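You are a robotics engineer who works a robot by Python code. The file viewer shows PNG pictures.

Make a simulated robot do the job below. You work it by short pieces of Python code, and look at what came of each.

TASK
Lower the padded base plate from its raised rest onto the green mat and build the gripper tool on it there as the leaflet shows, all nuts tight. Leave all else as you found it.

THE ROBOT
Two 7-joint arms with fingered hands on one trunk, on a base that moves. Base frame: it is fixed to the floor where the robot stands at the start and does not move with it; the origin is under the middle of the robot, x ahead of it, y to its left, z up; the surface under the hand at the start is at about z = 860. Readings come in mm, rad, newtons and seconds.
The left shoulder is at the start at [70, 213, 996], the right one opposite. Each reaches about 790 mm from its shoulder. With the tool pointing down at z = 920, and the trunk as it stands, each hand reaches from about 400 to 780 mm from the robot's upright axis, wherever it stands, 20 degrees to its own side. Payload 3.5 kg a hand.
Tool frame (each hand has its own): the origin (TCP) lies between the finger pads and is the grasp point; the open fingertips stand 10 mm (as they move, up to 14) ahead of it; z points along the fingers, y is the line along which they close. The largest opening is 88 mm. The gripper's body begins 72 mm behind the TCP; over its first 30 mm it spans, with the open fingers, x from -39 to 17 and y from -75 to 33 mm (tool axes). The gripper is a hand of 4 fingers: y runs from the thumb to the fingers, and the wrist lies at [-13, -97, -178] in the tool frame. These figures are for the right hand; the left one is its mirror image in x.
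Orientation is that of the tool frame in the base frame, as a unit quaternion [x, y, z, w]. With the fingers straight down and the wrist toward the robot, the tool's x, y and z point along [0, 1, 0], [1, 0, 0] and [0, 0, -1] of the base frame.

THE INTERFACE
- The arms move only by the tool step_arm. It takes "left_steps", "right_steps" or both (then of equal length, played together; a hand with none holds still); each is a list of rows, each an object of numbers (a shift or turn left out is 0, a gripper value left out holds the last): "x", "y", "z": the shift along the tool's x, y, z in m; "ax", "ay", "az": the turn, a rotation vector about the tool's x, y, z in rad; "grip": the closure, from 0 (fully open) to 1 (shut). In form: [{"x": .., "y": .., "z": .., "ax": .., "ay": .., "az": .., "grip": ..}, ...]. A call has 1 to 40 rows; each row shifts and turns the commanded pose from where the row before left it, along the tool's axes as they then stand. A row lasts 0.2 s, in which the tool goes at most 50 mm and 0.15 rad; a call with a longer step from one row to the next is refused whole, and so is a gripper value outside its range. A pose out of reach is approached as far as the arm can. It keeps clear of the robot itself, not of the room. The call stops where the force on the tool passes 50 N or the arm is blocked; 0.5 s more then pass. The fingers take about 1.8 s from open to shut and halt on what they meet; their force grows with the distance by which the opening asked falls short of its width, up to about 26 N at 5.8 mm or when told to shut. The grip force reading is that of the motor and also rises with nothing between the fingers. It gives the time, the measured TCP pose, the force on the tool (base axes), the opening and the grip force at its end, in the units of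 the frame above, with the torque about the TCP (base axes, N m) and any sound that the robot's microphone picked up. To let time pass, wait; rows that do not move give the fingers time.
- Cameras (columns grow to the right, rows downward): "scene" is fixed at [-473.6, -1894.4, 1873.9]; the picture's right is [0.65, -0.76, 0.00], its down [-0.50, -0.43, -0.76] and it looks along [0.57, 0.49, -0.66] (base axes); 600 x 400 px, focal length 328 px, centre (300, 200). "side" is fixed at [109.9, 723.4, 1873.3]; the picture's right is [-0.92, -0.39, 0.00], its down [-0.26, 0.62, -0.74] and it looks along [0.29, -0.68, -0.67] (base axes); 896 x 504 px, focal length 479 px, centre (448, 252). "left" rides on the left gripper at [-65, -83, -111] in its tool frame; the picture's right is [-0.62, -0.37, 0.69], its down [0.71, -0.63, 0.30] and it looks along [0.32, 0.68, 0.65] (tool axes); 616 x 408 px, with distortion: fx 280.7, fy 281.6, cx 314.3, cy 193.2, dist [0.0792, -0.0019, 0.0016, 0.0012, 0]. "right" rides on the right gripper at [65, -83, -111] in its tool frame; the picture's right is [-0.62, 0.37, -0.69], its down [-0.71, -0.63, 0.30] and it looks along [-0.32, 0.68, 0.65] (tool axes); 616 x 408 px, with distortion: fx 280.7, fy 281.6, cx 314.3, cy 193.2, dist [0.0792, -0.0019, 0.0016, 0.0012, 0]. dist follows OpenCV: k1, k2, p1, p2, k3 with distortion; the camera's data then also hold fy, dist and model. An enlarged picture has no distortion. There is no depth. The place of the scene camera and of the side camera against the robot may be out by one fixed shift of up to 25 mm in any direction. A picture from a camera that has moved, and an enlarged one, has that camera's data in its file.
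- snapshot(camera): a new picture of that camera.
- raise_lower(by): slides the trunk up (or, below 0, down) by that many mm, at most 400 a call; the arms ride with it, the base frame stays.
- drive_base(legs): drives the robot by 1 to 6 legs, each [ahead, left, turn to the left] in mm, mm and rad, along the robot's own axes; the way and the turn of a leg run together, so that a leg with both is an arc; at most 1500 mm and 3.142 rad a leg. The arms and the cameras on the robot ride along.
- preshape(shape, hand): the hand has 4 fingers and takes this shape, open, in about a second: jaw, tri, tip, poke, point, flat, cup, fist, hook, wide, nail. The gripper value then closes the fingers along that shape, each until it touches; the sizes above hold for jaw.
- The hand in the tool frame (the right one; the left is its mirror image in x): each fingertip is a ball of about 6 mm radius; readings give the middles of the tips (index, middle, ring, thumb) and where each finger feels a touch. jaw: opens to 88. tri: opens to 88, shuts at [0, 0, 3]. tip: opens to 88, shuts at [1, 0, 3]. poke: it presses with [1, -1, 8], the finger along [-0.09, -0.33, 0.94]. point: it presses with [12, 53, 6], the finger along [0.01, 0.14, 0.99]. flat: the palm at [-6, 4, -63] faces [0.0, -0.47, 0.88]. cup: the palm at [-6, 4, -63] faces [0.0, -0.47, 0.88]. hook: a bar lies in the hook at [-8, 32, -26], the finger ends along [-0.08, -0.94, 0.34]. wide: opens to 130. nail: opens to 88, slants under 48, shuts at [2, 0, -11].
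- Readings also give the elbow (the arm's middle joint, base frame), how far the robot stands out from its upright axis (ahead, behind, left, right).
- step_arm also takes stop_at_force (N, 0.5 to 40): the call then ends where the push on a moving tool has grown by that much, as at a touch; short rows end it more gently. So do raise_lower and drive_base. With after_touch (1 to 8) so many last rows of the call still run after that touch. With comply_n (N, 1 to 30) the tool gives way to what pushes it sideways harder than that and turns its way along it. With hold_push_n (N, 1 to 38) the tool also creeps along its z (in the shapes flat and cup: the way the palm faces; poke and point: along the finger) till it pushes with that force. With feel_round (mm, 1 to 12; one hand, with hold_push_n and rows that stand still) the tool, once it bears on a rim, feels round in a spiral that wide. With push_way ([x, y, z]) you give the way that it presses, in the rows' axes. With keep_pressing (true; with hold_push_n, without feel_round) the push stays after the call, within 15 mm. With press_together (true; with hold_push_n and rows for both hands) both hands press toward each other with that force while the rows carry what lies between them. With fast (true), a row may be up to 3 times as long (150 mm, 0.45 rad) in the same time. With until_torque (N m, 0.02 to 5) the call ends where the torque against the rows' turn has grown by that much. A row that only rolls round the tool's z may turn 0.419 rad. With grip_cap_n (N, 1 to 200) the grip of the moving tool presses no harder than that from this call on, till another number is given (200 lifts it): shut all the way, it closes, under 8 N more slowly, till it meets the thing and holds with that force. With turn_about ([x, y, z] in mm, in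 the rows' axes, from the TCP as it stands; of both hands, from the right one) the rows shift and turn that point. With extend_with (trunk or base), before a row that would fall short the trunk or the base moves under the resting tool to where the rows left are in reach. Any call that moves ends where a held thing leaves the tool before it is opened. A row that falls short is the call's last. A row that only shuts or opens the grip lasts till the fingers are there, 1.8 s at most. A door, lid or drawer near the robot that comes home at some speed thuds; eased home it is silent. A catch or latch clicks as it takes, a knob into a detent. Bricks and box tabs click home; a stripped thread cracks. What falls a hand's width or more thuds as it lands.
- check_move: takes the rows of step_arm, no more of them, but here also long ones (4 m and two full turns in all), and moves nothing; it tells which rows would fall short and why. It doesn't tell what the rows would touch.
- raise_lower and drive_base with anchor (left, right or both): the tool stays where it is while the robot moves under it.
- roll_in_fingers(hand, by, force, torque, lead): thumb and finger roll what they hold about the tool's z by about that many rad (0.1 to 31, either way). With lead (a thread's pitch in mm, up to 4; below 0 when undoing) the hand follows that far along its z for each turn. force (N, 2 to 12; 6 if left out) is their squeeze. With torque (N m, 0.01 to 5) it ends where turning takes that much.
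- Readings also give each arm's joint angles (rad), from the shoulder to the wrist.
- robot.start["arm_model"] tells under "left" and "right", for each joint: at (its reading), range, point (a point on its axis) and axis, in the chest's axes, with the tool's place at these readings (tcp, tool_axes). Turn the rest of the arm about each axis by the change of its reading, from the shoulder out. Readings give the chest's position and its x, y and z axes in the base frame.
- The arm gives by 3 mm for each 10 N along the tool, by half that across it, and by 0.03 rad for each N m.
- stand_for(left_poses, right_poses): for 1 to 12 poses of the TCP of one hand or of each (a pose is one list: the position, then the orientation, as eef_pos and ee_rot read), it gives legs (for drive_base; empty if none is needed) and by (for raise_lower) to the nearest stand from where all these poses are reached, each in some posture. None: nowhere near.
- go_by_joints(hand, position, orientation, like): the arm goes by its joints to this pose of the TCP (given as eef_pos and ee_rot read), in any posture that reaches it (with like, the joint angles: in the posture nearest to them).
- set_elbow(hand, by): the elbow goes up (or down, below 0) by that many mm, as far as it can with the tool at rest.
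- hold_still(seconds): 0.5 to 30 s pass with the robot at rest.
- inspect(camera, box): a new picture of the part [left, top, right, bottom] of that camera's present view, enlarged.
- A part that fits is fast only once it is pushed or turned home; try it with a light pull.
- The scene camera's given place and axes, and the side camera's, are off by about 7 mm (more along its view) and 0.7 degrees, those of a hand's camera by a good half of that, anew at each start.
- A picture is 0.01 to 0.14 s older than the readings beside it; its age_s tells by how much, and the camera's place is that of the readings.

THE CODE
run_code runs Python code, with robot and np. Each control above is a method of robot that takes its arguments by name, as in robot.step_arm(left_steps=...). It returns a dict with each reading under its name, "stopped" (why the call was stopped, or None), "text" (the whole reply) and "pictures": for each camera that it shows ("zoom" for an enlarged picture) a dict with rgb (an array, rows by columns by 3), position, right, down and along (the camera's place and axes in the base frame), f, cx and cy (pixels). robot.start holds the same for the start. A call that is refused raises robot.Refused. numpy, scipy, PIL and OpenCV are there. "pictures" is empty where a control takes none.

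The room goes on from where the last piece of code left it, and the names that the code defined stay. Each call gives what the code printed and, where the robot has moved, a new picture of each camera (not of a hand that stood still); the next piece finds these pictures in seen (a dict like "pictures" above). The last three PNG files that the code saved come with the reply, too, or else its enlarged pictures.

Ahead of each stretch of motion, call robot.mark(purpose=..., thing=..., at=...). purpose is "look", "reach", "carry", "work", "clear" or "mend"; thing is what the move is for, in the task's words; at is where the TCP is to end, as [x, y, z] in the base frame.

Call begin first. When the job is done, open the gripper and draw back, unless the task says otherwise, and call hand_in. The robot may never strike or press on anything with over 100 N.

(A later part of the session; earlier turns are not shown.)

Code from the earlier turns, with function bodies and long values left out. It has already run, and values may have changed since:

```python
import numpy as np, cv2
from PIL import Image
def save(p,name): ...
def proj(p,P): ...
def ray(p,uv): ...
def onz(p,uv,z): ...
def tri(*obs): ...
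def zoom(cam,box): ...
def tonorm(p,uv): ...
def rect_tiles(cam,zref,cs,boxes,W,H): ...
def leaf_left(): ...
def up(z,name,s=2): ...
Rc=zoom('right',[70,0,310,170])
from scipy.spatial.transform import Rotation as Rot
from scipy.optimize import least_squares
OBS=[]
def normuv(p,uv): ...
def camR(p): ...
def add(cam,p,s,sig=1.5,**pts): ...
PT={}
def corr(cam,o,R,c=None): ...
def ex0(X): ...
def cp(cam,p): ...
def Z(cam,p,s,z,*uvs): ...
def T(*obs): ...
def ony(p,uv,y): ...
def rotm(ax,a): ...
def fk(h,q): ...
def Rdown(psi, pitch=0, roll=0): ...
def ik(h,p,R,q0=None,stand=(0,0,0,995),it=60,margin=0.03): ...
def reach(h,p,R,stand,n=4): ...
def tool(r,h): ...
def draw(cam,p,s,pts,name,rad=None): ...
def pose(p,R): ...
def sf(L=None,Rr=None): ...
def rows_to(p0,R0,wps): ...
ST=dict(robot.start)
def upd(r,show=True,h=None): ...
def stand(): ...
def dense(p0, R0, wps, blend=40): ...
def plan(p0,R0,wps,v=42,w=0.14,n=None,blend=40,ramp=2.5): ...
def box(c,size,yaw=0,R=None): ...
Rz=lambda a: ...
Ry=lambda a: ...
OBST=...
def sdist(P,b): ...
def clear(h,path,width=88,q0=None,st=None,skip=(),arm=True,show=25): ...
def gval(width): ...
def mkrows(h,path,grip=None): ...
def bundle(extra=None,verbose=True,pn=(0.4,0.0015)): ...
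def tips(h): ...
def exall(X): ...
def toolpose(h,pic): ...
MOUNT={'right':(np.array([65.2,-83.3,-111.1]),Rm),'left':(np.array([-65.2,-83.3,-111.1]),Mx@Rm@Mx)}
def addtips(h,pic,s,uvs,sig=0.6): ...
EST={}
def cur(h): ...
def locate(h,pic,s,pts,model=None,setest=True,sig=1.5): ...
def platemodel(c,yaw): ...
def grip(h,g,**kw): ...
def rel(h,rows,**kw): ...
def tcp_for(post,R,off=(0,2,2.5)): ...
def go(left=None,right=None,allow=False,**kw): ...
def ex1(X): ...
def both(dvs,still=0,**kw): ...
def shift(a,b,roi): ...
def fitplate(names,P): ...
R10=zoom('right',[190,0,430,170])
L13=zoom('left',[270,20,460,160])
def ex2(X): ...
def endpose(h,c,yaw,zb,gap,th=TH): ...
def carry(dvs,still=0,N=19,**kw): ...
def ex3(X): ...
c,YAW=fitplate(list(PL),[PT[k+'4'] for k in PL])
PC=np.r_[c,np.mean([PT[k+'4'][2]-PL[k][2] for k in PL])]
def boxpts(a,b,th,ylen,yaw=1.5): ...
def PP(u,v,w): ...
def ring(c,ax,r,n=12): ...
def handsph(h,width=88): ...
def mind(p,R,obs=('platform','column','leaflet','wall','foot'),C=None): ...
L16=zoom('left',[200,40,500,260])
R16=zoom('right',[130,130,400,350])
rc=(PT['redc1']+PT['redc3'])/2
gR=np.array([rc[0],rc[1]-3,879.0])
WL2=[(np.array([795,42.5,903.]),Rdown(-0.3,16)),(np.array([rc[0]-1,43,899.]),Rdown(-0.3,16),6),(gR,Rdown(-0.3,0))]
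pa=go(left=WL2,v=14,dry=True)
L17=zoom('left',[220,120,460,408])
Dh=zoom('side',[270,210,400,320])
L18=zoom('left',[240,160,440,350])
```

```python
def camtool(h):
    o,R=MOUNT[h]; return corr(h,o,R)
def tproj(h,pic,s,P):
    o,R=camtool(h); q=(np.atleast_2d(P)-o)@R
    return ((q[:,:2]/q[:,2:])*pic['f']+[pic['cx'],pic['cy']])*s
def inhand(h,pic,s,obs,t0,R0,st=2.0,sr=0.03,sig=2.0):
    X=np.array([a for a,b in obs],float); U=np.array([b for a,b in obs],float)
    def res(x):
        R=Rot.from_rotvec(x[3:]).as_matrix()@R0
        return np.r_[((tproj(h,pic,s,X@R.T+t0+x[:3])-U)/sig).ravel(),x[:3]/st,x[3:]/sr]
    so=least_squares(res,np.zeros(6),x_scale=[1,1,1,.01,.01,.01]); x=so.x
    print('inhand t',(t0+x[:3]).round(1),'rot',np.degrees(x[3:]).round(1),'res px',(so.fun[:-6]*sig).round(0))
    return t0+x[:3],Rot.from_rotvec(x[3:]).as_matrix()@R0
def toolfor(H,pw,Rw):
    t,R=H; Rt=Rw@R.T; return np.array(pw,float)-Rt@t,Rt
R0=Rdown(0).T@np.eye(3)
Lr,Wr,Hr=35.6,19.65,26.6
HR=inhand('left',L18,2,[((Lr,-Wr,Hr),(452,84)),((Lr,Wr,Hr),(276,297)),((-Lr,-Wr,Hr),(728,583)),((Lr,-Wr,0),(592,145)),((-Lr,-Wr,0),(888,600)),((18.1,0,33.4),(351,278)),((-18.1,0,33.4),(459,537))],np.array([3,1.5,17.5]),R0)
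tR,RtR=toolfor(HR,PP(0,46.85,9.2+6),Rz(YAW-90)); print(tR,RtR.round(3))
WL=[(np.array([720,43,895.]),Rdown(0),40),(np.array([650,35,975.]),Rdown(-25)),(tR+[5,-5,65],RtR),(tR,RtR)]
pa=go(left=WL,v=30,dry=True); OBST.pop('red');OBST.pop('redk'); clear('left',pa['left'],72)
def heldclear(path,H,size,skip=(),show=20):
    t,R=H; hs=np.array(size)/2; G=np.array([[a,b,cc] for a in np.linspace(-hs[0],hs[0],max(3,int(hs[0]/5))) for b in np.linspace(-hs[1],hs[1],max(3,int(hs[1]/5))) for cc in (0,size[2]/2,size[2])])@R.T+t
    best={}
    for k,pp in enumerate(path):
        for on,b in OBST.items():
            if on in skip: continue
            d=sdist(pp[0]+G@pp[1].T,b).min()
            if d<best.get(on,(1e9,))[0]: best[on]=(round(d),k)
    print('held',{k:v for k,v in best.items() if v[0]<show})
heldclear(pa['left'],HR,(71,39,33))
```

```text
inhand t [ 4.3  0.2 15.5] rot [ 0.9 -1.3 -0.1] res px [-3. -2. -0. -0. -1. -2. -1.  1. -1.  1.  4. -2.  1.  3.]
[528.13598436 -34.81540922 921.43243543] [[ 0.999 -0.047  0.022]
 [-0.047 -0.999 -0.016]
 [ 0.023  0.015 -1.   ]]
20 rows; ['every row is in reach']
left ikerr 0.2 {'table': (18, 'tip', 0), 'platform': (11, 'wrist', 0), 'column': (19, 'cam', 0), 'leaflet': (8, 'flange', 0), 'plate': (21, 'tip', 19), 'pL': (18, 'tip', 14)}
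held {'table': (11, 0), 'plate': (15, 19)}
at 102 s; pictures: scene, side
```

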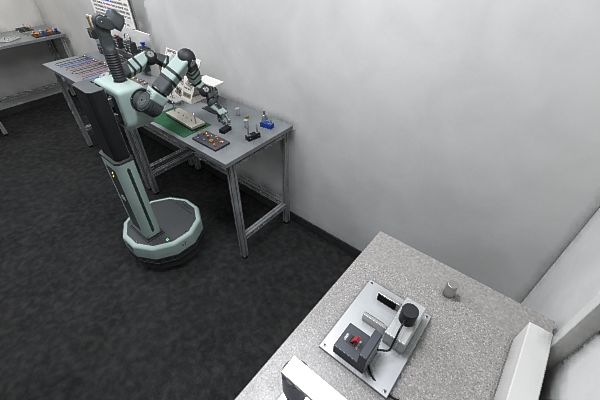

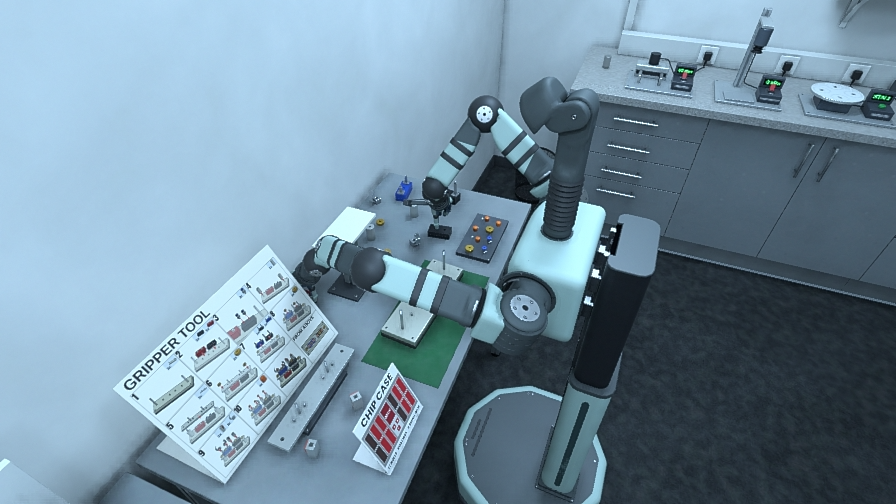

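```python
robs=[((Lr,-Wr,Hr),(452,84)),((Lr,Wr,Hr),(276,297)),((-Lr,-Wr,Hr),(728,583)),((Lr,-Wr,0),(592,145)),((-Lr,-Wr,0),(888,600)),((18.1,0,33.4),(351,278)),((-18.1,0,33.4),(459,537))]
HR=inhand('left',L18,2,robs,np.array([3,1.5,17.5]),R0,sr=0.004)
tR,RtR=toolfor(HR,PP(0,46.85,9.2+7),Rz(YAW-90))
WL=[(np.array([720,43,895.]),Rdown(0),40),(np.array([650,35,975.]),Rdown(-25)),(tR+[5,-5,65],RtR),(tR,RtR)]
r=go(left=WL,v=30)
L19=zoom('left',[240,160,440,350]); up(L19,'a.png')
L20=zoom('left',[150,0,616,408]); up(L20,'b.png')
```

```text
inhand t [ 4.8  0.7 15.8] rot [ 0.4 -0.4  0. ] res px [-2. -2. -3. -2.  2. -2. -3.  2. -3.  2.  5. -2.  3.  3.]
t=106.0 stopped=None
  left p=[526.7 -33.2 922.9] psi=-92.3 zdir=[ 0.004 -0.008 -1.   ] F=[-1.1, 0.0, -2.6] M=[-0.01, 0.0, -0.03] w=63.8 gf=15.2
  > left_touch: [[-8.3, 38.1, 2.7], [8.1, 37.9, 3.2], -, [-0.1, -33.7, 2.1]]
  > left joints allow a turn about the tool's z of: [1.745, -2.094]
at 106 s; pictures: scene, left, side, a.png, b.png
```

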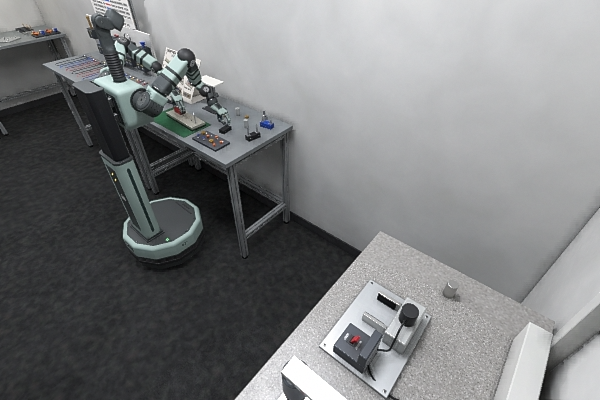

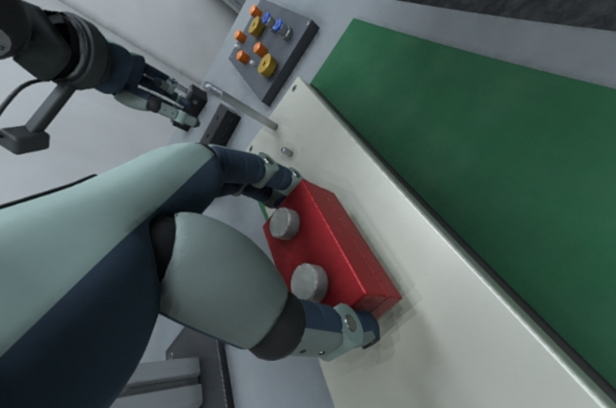

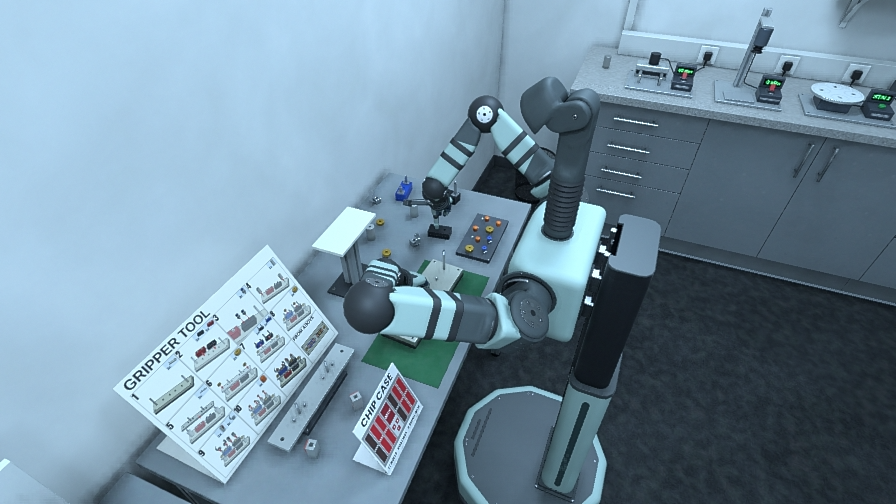

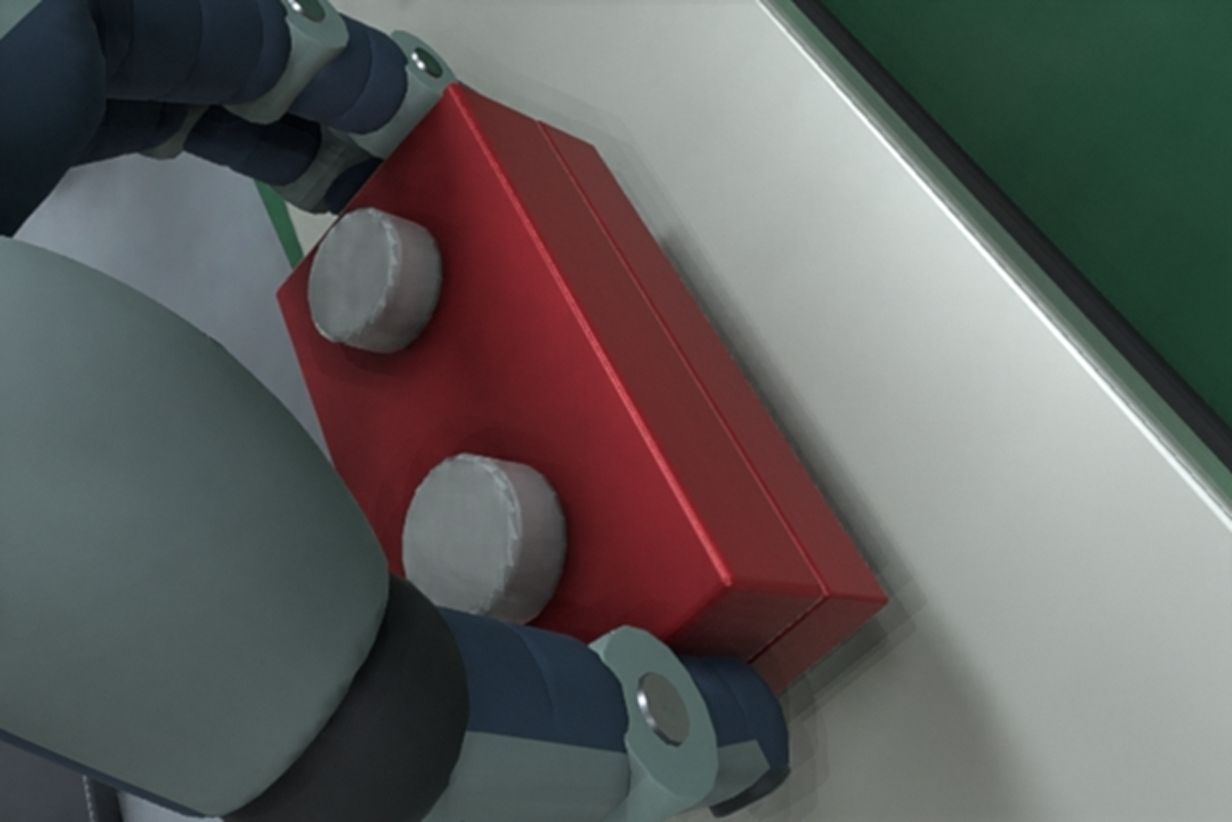

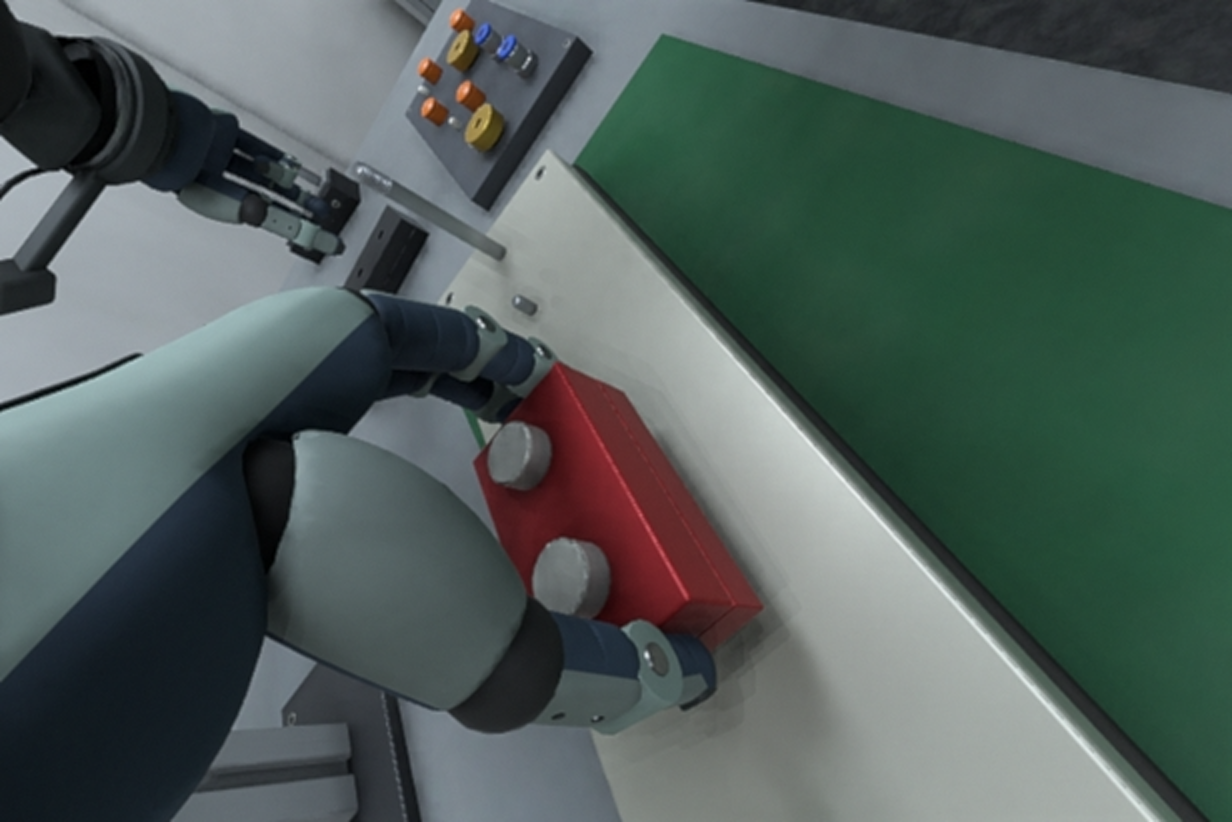

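```python
L21=zoom('left',[190,70,330,180]); up(L21,'a.png')
S8=zoom('scene',[160,100,215,137]); up(S8,'b.png')
PM=platemodel(PC,YAW)
print({k:(proj(cp('left',L21),PM[k])*2).round() for k in('d4','postR','p_FR','p_BR')})
```

```text
{'d4': array([792., 602.]), 'postR': array([210., 124.]), 'p_FR': array([877., 141.]), 'p_BR': array([550., 593.])}
at 106 s; pictures: a.png, b.png
```

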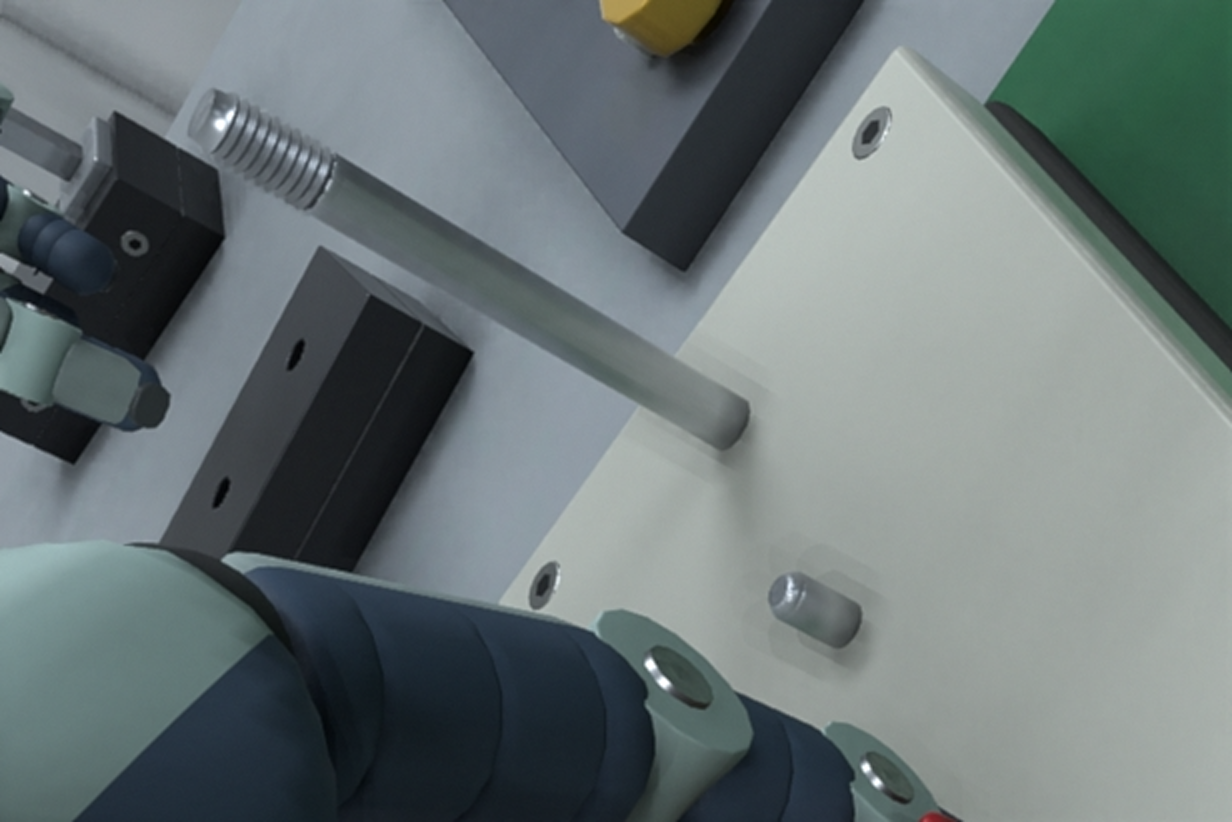

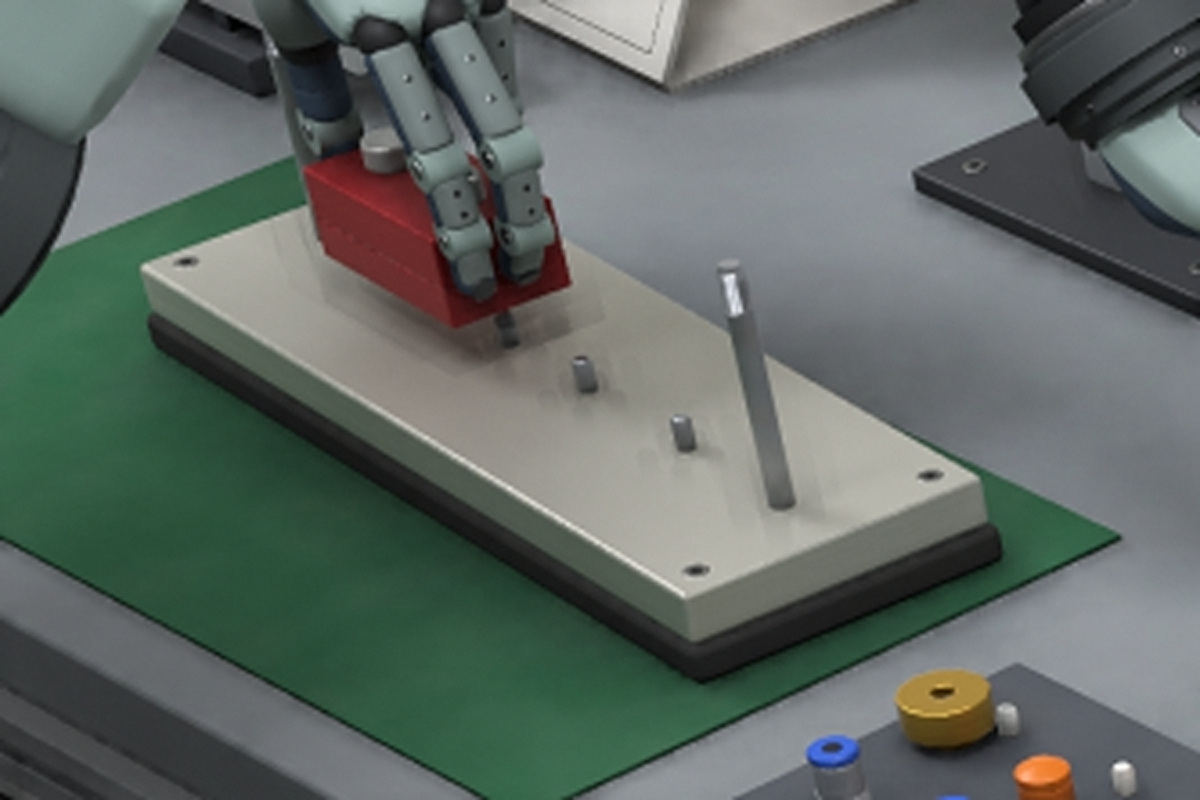

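```python
def fixcam(cam,pic,s,pts,model=None):
    model=model or PM
    q=cp(cam,pic); d=np.array([np.array(uv)/s-proj(q,model[n]) for n,uv in pts.items()])
    print(cam,'offset px',(d.mean(0)*s).round(1),'spread',((d-d.mean(0))*s).round(0).tolist())
    q['cx']+=d.mean(0)[0]; q['cy']+=d.mean(0)[1]; return q
def fitobj(views,p0,R0,st=3,sr=(0.01,0.01,0.03)):
    def res(x):
        R=Rot.from_rotvec(x[3:]).as_matrix()@R0; out=[]
        for q,s,obs,sig in views:
            X=np.array([a for a,b in obs],float)@R.T+p0+x[:3]
            out.append(((np.atleast_2d(proj(q,X))*s-np.array([b for a,b in obs]))/sig).ravel())
        return np.concatenate(out+[x[:3]/st,x[3:]/np.array(sr)])
    so=least_squares(res,np.zeros(6),x_scale=[1,1,1,.01,.01,.01]); x=so.x
    p=p0+x[:3]; R=Rot.from_rotvec(x[3:]).as_matrix()@R0
    print('obj in plate frame',(Rz(-YAW)@(p-PC)).round(2),'rot',np.degrees(x[3:]).round(2),'res',so.fun[:-6].round(1))
    return p,R
def rehold(h,p,R):
    pt,Rt=cur(h); return Rt.T@(p-pt),Rt.T@R
def recam(h,pic):
    # camera of this picture, at the estimated tool pose
    pt,Rt=cur(h); o,R=camtool(h); q=dict(pic); q['position']=pt+Rt@o; q['right'],q['down'],q['along']=(Rt@R).T; return q
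locate('left',L21,2,dict(postR=(205,116),d4=(784,594),p_FR=(872,132),p_BR=(545,585)),PM)
qs=fixcam('scene',S8,2,dict(p_FL=(185,261),p_FR=(696,570),p_BR=(930,475),d3=(581,359),d4=(680,418),postR=(728,263)))
sobs=[((-Lr,-Wr,Hr),(304,168)),((-Lr,-Wr,0),(324,252)),((Lr,-Wr,0),(453,328)),((Lr,Wr,0),(571,286)),((Lr,Wr,Hr),(551,198))]
pb,Rb=fitobj([(recam('left',L19),2,robs,3),(qs,2,sobs,1.2)],PP(0,46.85,16),Rz(YAW-90))
pb,Rb=fitobj([(recam('left',L19),2,robs,3)],PP(0,46.85,16),Rz(YAW-90))
```

```text
left shift [-0.2  1.2 -0.6] [ 0.01 -0.02  0.08] res 1.0 tool [527.1 -33.6 922.9] reading [526.7, -33.2, 922.9]
scene offset px [-0.4  0.9] spread [[-2.0, -0.0], [0.0, 1.0], [2.0, 0.0], [0.0, -1.0], [0.0, 0.0], [-1.0, -1.0]]
obj in plate frame [-0.86 47.24 15.58] rot [-0.14  0.72 -0.  ] res [-0.1 -0.6  0.5 -0.8  0.7 -0.6 -0.1  0.1 -0.8 -0.2  2.6 -0.7  1.9  0.9
 -0.  -1.3  0.8 -1.3  0.7 -1.5  0.4 -1.8  1.2  1.3]
obj in plate frame [-1.08 48.   16.57] rot [0.33 0.52 0.33] res [-0.7 -0.7 -0.5 -0.2  0.1 -0.7 -0.5  0.7 -0.6  0.6  1.5 -0.7  0.5  1. ]
at 106 s; pictures: none, as the robot has not moved
```

```python
pb=PP(-0.9,47.3,15.8); HR=rehold('left',pb,Rot.from_rotvec(np.radians([0,0.3,0.1])).as_matrix()@Rz(YAW-90))
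robot.mark(purpose='work',thing='red block',at=[528,-34,907])
t1,R1=toolfor(HR,PP(0,46.85,11),Rz(YAW-90)); t2,_=toolfor(HR,PP(0,46.85,-3),Rz(YAW-90))
print('home z',t2[2]+3)
r=go(left=[(t1,R1,1),(t2,R1)],v=2.5,stop_at_force=6,allow=True)
L22=zoom('left',[240,160,440,350]); up(L22,'a.png')
S9=zoom('scene',[160,100,215,137]); up(S9,'b.png')
```

```text
home z 907.1122833682413
t=108.2 stopped=None
  left p=[527.9 -35.1 908. ] psi=-92.3 zdir=[ 0.006 -0.006 -1.   ] F=[-0.7, 1.9, 3.2] M=[0.06, 0.02, -0.05] w=63.3 gf=15.1
  > left_touch: [[-8.1, 36.8, 2.8], [7.9, 37.1, 3.1], -, [0.6, -34.2, 1.5]]
  > left joints allow a turn about the tool's z of: [1.745, -2.094]
at 108 s; pictures: scene, left, side, a.png, b.png
```

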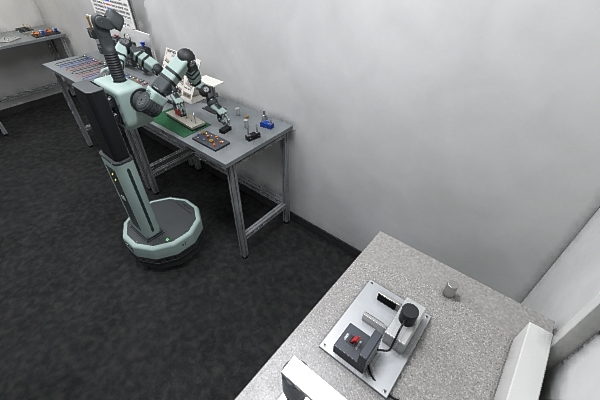

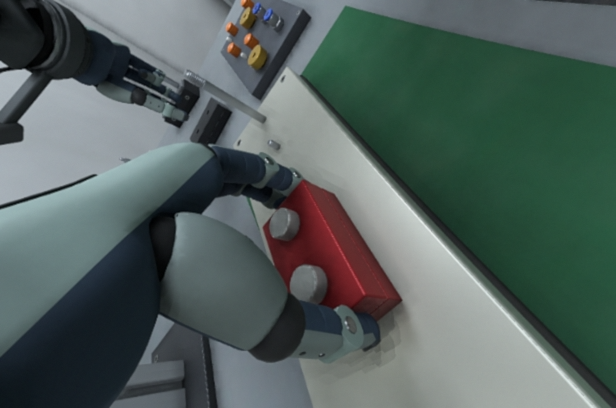

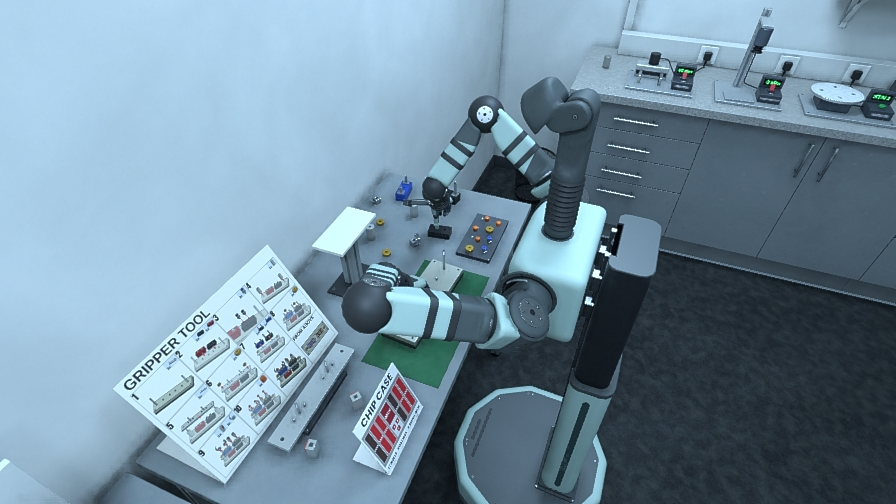

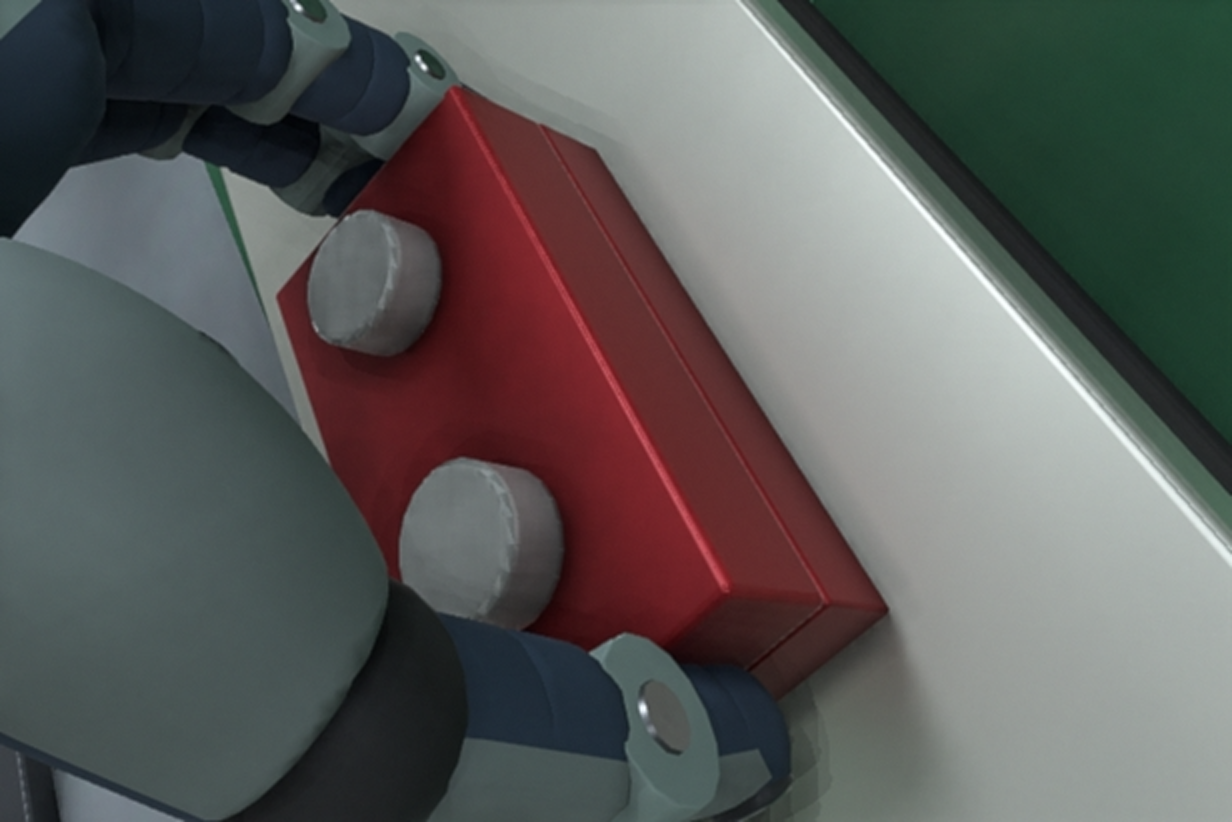

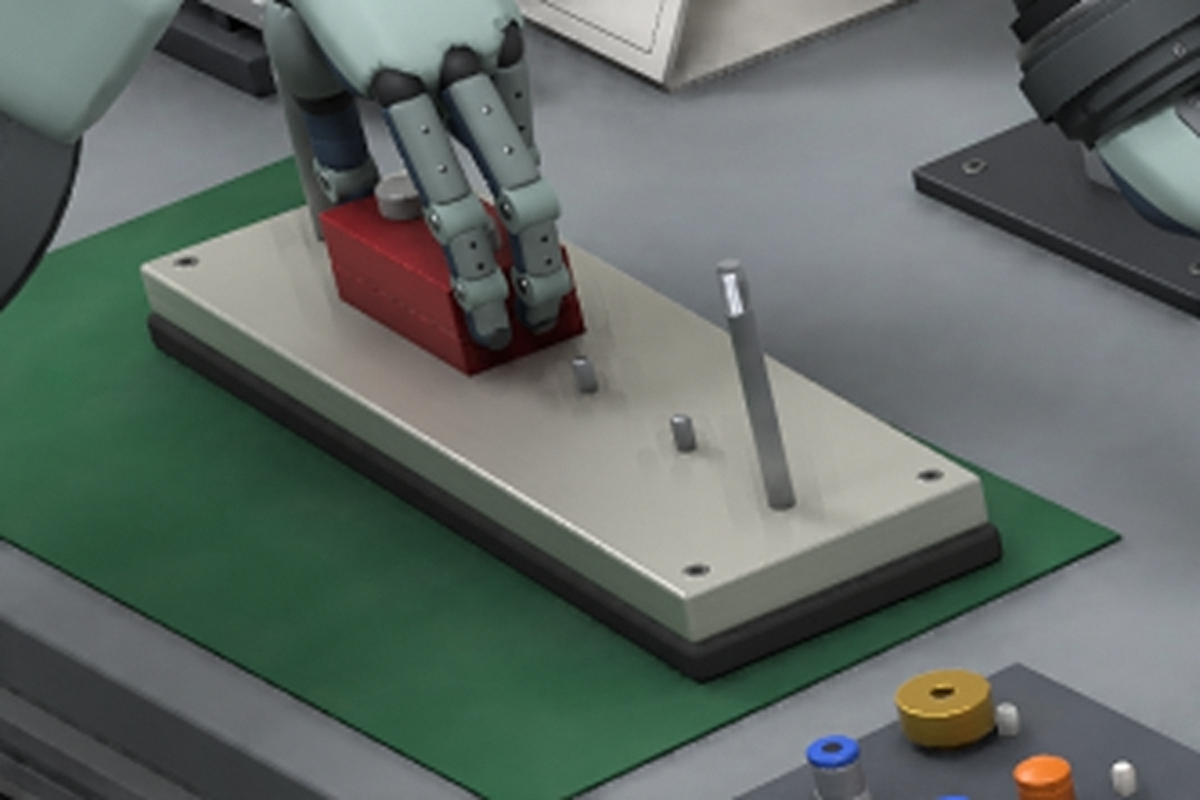

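```python
r=rel('left',[{}]*6,hold_push_n=15)
S9=zoom('scene',[160,100,215,137]); up(S9,'b.png')
def over(cam,pic,s,q,polys,name):
    im=cv2.resize(pic['rgb'],None,fx=s,fy=s,interpolation=cv2.INTER_CUBIC).copy()
    for P in polys:
        uv=np.atleast_2d(proj(q,P))*s
        for a in uv: cv2.circle(im,tuple(int(round(x)) for x in a),2,(0,255,255),-1)
    Image.fromarray(im).save(name)
def boxcorners(c,L,W,H,R): return np.array([c+R@np.array([a*L,b*W,z]) for a in(-1,1) for b in(-1,1) for z in(0,H)])
over('scene',S9,2,qs,[boxcorners(PP(0,46.85,0),Lr,Wr,Hr,Rz(YAW-90))],'b.png')
```

```text
t=109.6 stopped=None
  left p=[528.5 -35.8 906.5] psi=-92.5 zdir=[ 0.012 -0.012 -1.   ] F=[-0.9, 4.8, 11.7] M=[0.09, 0.01, -0.01] w=63.2 gf=14.8
  > left_mean force: [-1.43, 3.63, 10.63]
  > left_touch: [[-7.9, 35.8, 2.0], [7.1, 37.1, 3.0], -, [0.2, -35.7, 2.1]]
  > right_mean force: [-0.06, -0.13, -0.2]
  > left joints allow a turn about the tool's z of: [1.745, -2.094]
at 110 s; pictures: scene, side, b.png
```

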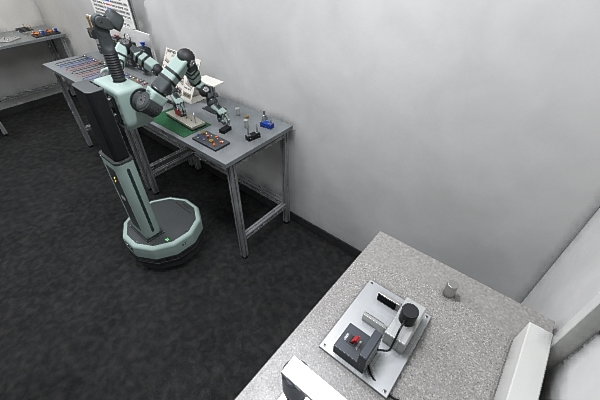

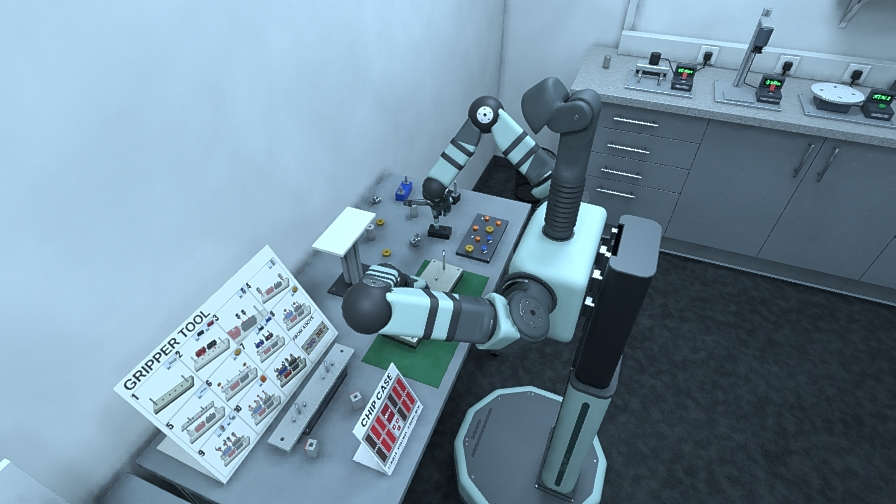

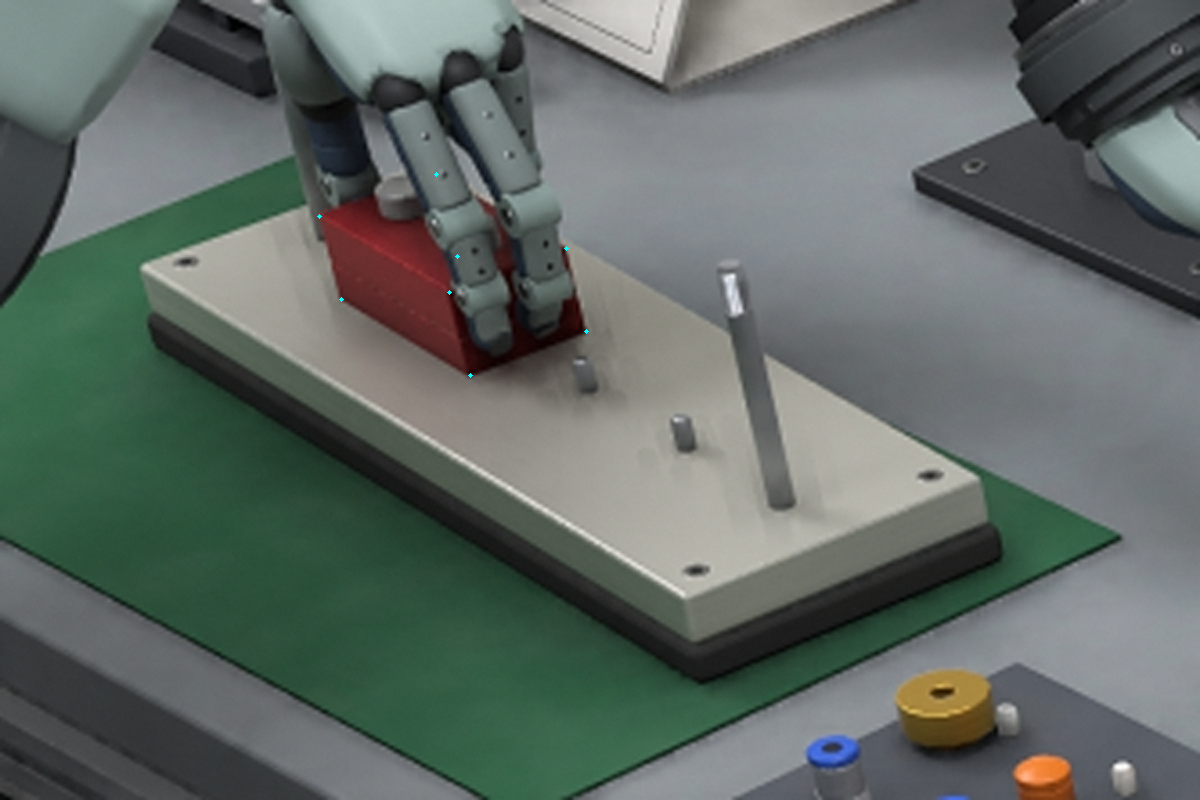

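```python
robot.mark(purpose='clear',thing='red block',at=[520,130,1020])
EST.pop('left',None)
r=grip('left',gval(82))
OBST['red']=box(PP(0,46.85,17),(39.4,71.2,34),YAW)
pl,Rl_=cur('left')
bc=(PT['bh1']+PT['bh2'])/2; gB=np.array([bc[0],bc[1],877.5]); RB=Rdown(9.7-90)
WL=[(pl+[0,0,85],Rl_,25),(np.array([520,130,1025.]),Rdown(-92))]
pa=go(left=WL,dry=True); clear('left',pa['left'],82)
r=go(left=WL,v=40)
robot.mark(purpose='reach',thing='black block',at=gB.tolist())
r=go(right=[(gB,RB)],v=20,gr=gval(52))
r=grip('right',1,grip_cap_n=15)
R17=zoom('right',[190,160,400,330]); up(R17,'a.png')
```

```text
t=112.2 stopped=None
  left p=[528.7 -36.8 905.7] psi=-92.5 zdir=[ 0.012 -0.012 -1.   ] F=[-1.2, -1.9, 0.7] M=[0.0, -0.01, 0.01] w=79.4 gf=0.0
  > left_mean force: [0.08, 0.1, -0.06]
  > left_touch: [[-7.8, 36.4, -10.1], -, -, -]
  > right_mean force: [-0.03, 0.04, -0.08]
  > left joints allow a turn about the tool's z of: [1.745, -2.094]
  tips [[-7.2, 47.0, 4.0], [8.0, 47.2, 2.0], [21.4, -6.2, -47.5], [-0.2, -46.5, 2.5]]
8 rows; ['every row is in reach']
left ikerr 0.1 {'plate': (22, 'tip', 0), 'pL': (18, 'thumb', 0), 'red': (3, 'tip', 0)}
t=114.5 stopped=None
  left p=[ 519.2  129.6 1021.3] psi=-92.1 zdir=[ 0.002  0.002 -1.   ] F=[0.0, 0.3, -0.1] M=[0.02, 0.01, 0.01] w=79.4 gf=0.0
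  > left joints allow a turn about the tool's z of: [1.571, -0.873]
t=116.4 stopped=None
  right p=[ 613.3 -375.9  875.7] psi=-80.2 zdir=[-0.001  0.006 -1.   ] F=[-0.9, 1.0, 0.3] M=[0.01, -0.02, 0.02] w=51.9 gf=0.1
  > right joints allow a turn about the tool's z of: [2.793, -5.061]
t=117.9 stopped=None
  right p=[ 613.3 -376.   875.4] psi=-80.4 zdir=[-0.001  0.006 -1.   ] F=[0.2, -0.1, -0.2] M=[-0.03, -0.03, 0.0] w=34.0 gf=14.9
  > left_mean force: [0.03, -0.22, 0.04]
  > right_mean force: [0.02, -0.16, 0.04]
  > right_touch: [[7.0, 19.7, 3.0], [-6.5, 20.5, 3.2], -, [0.3, -20.1, 1.7]]
  > right joints allow a turn about the tool's z of: [2.793, -5.061]
  tips [[6.8, 22.1, 2.8], [-6.7, 23.0, 3.1], [-20.2, -5.5, -50.8], [0.9, -24.0, 1.8]]
at 118 s; pictures: scene, right, left, side, a.png
```

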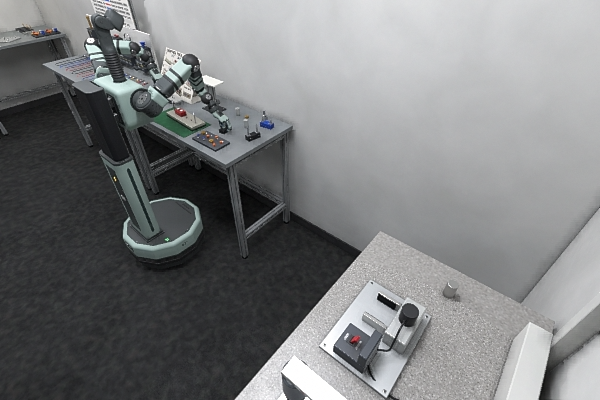

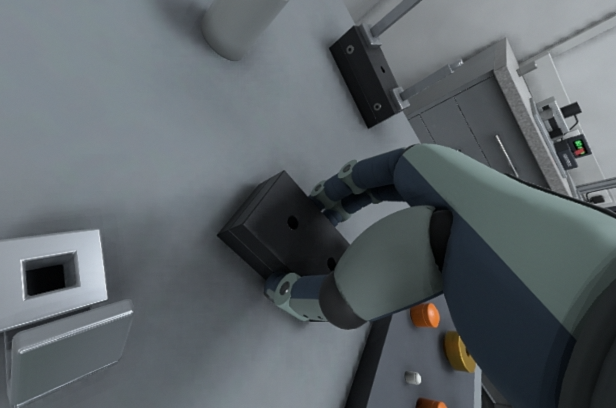

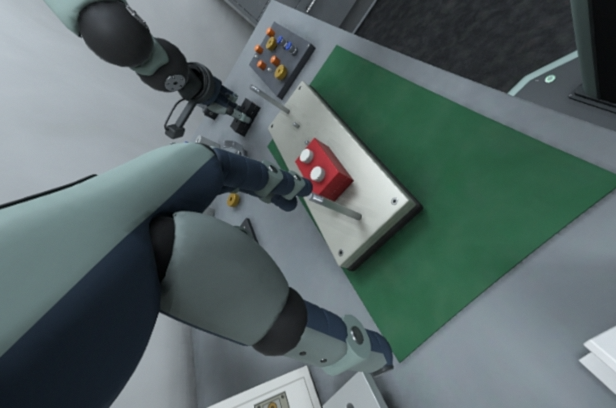

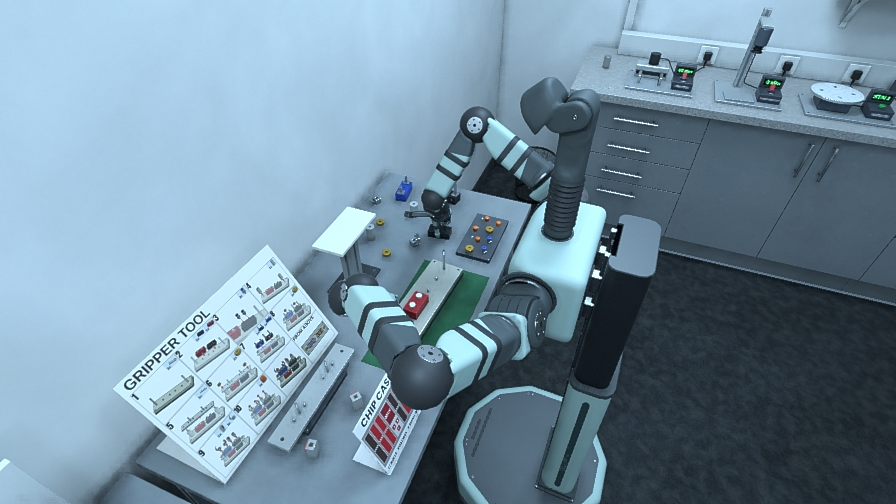

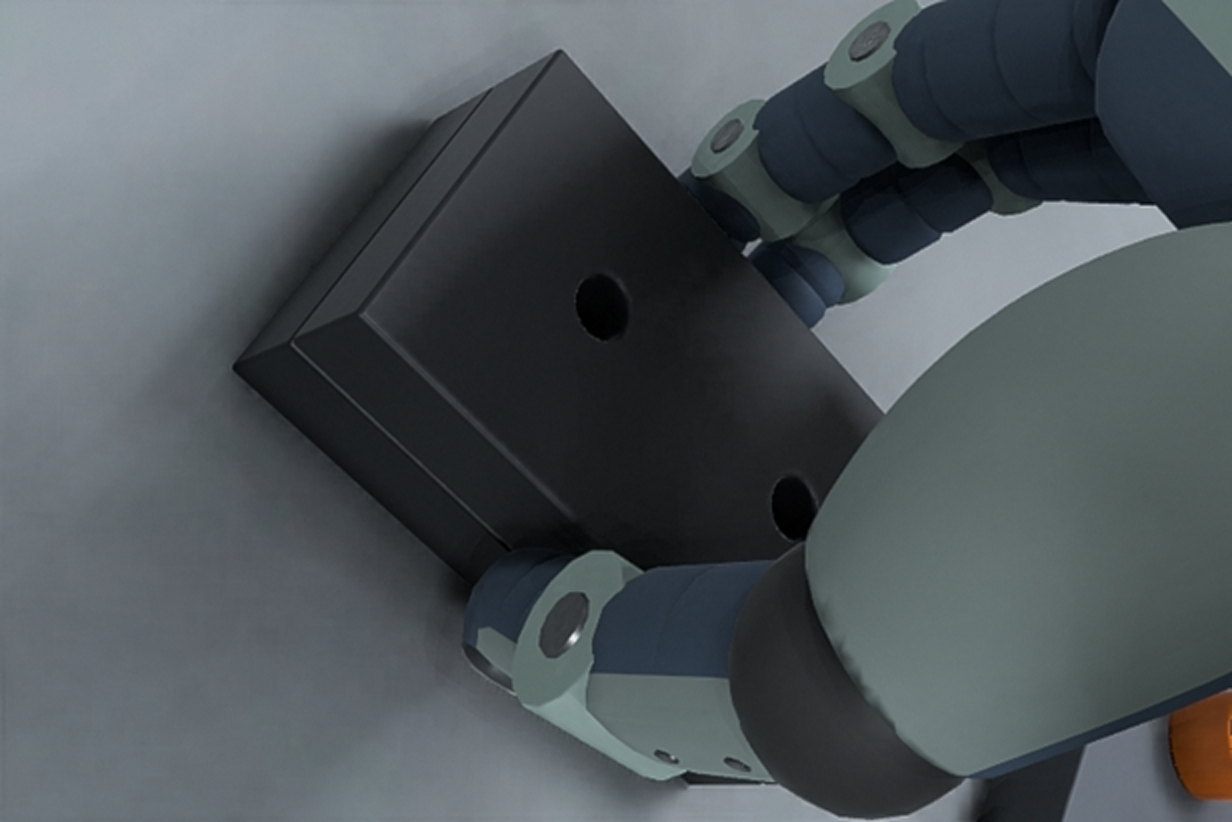

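```python
Lb_,Wb,Hb=35.6,19.65,23.5
bobs=[((Lb_,-Wb,Hb),(560,50)),((Lb_,Wb,Hb),(360,314)),((Lb_,Wb,0),(233,368)),((Lb_,-Wb,0),(436,119)),((15.95,0,Hb),(602,306)),((-15.95,0,Hb),(795,508))]
HB=inhand('right',R17,2,bobs,np.array([0,0,15.5]),RB.T@Rz(9.7),sr=0.006)
tB,RtB=toolfor(HB,PP(0,-46.85,9.2+7),Rz(YAW+90))
OBST.pop('black',None)
WR=[(gB+[0,0,50],RB),(np.array([570,-260,1010.]),Rdown(-45)),(tB+[0,0,85],RtB,35),(tB,RtB)]
pa=go(right=WR,v=38,dry=True); clear('right',pa['right'],40); heldclear(pa['right'],HB,(71,39,24))
```

```text
inhand t [-0.  -0.3 15.7] rot [-0.1 -0.  -0.1] res px [ 1. -1. -0. -1. -1.  1. -0.  1.  1.  1. -1. -1.]
15 rows; ['every row is in reach']
right ikerr 0.3 {'table': (22, 'tip', 0), 'plate': (23, 'tip', 14)}
held {'table': (15, 0), 'plate': (16, 14), 'h1': (19, 2)}
at 118 s; pictures: scene, side
```

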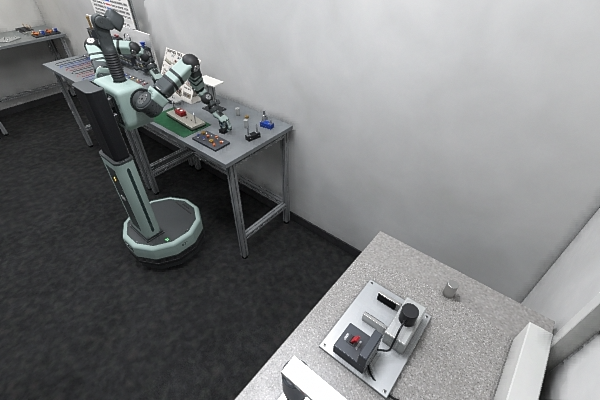

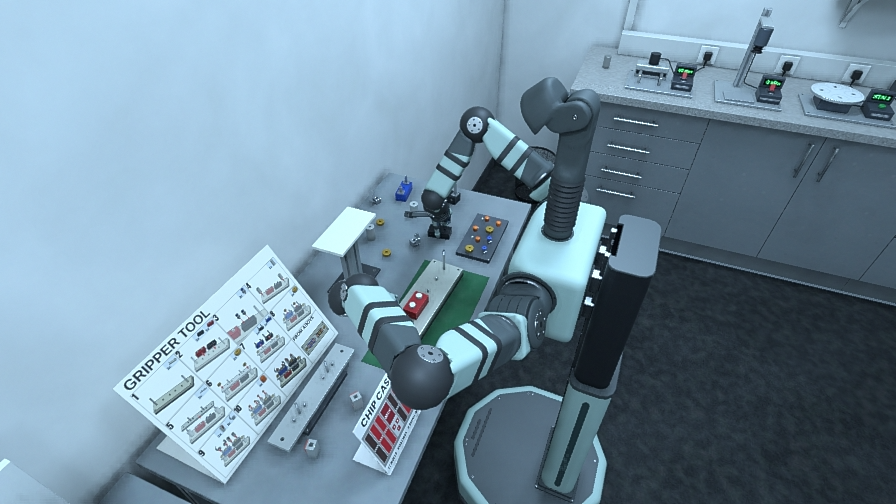

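```python
robot.mark(purpose='carry',thing='black block',at=(tB-[0,0,16]).tolist())
r=go(right=WR,v=38); print(ST['right_joint angles'],ST['right_elbow'])
R18=zoom('right',[20,20,380,330]); up(R18,'a.png')
L23=zoom('left',[230,70,370,200]); up(L23,'b.png')
```

```text
t=121.3 stopped=None
  right p=[ 528.8 -128.3  923.8] psi=-2.8 zdir=[-0.003  0.009 -1.   ] F=[-0.4, 0.3, -0.7] M=[-0.03, -0.01, -0.01] w=33.4 gf=14.3
  > right_touch: [[7.4, 19.1, 2.8], [-7.3, 19.1, 2.1], -, [0.1, -20.8, 2.8]]
  > right joints allow a turn about the tool's z of: [0.175, -3.491]
[2.454, -0.187, 0.941, 2.388, 0.93, 0.269, 0.88] [421.3, -235.3, 1354.2]
at 121 s; pictures: scene, right, side, a.png, b.png
```

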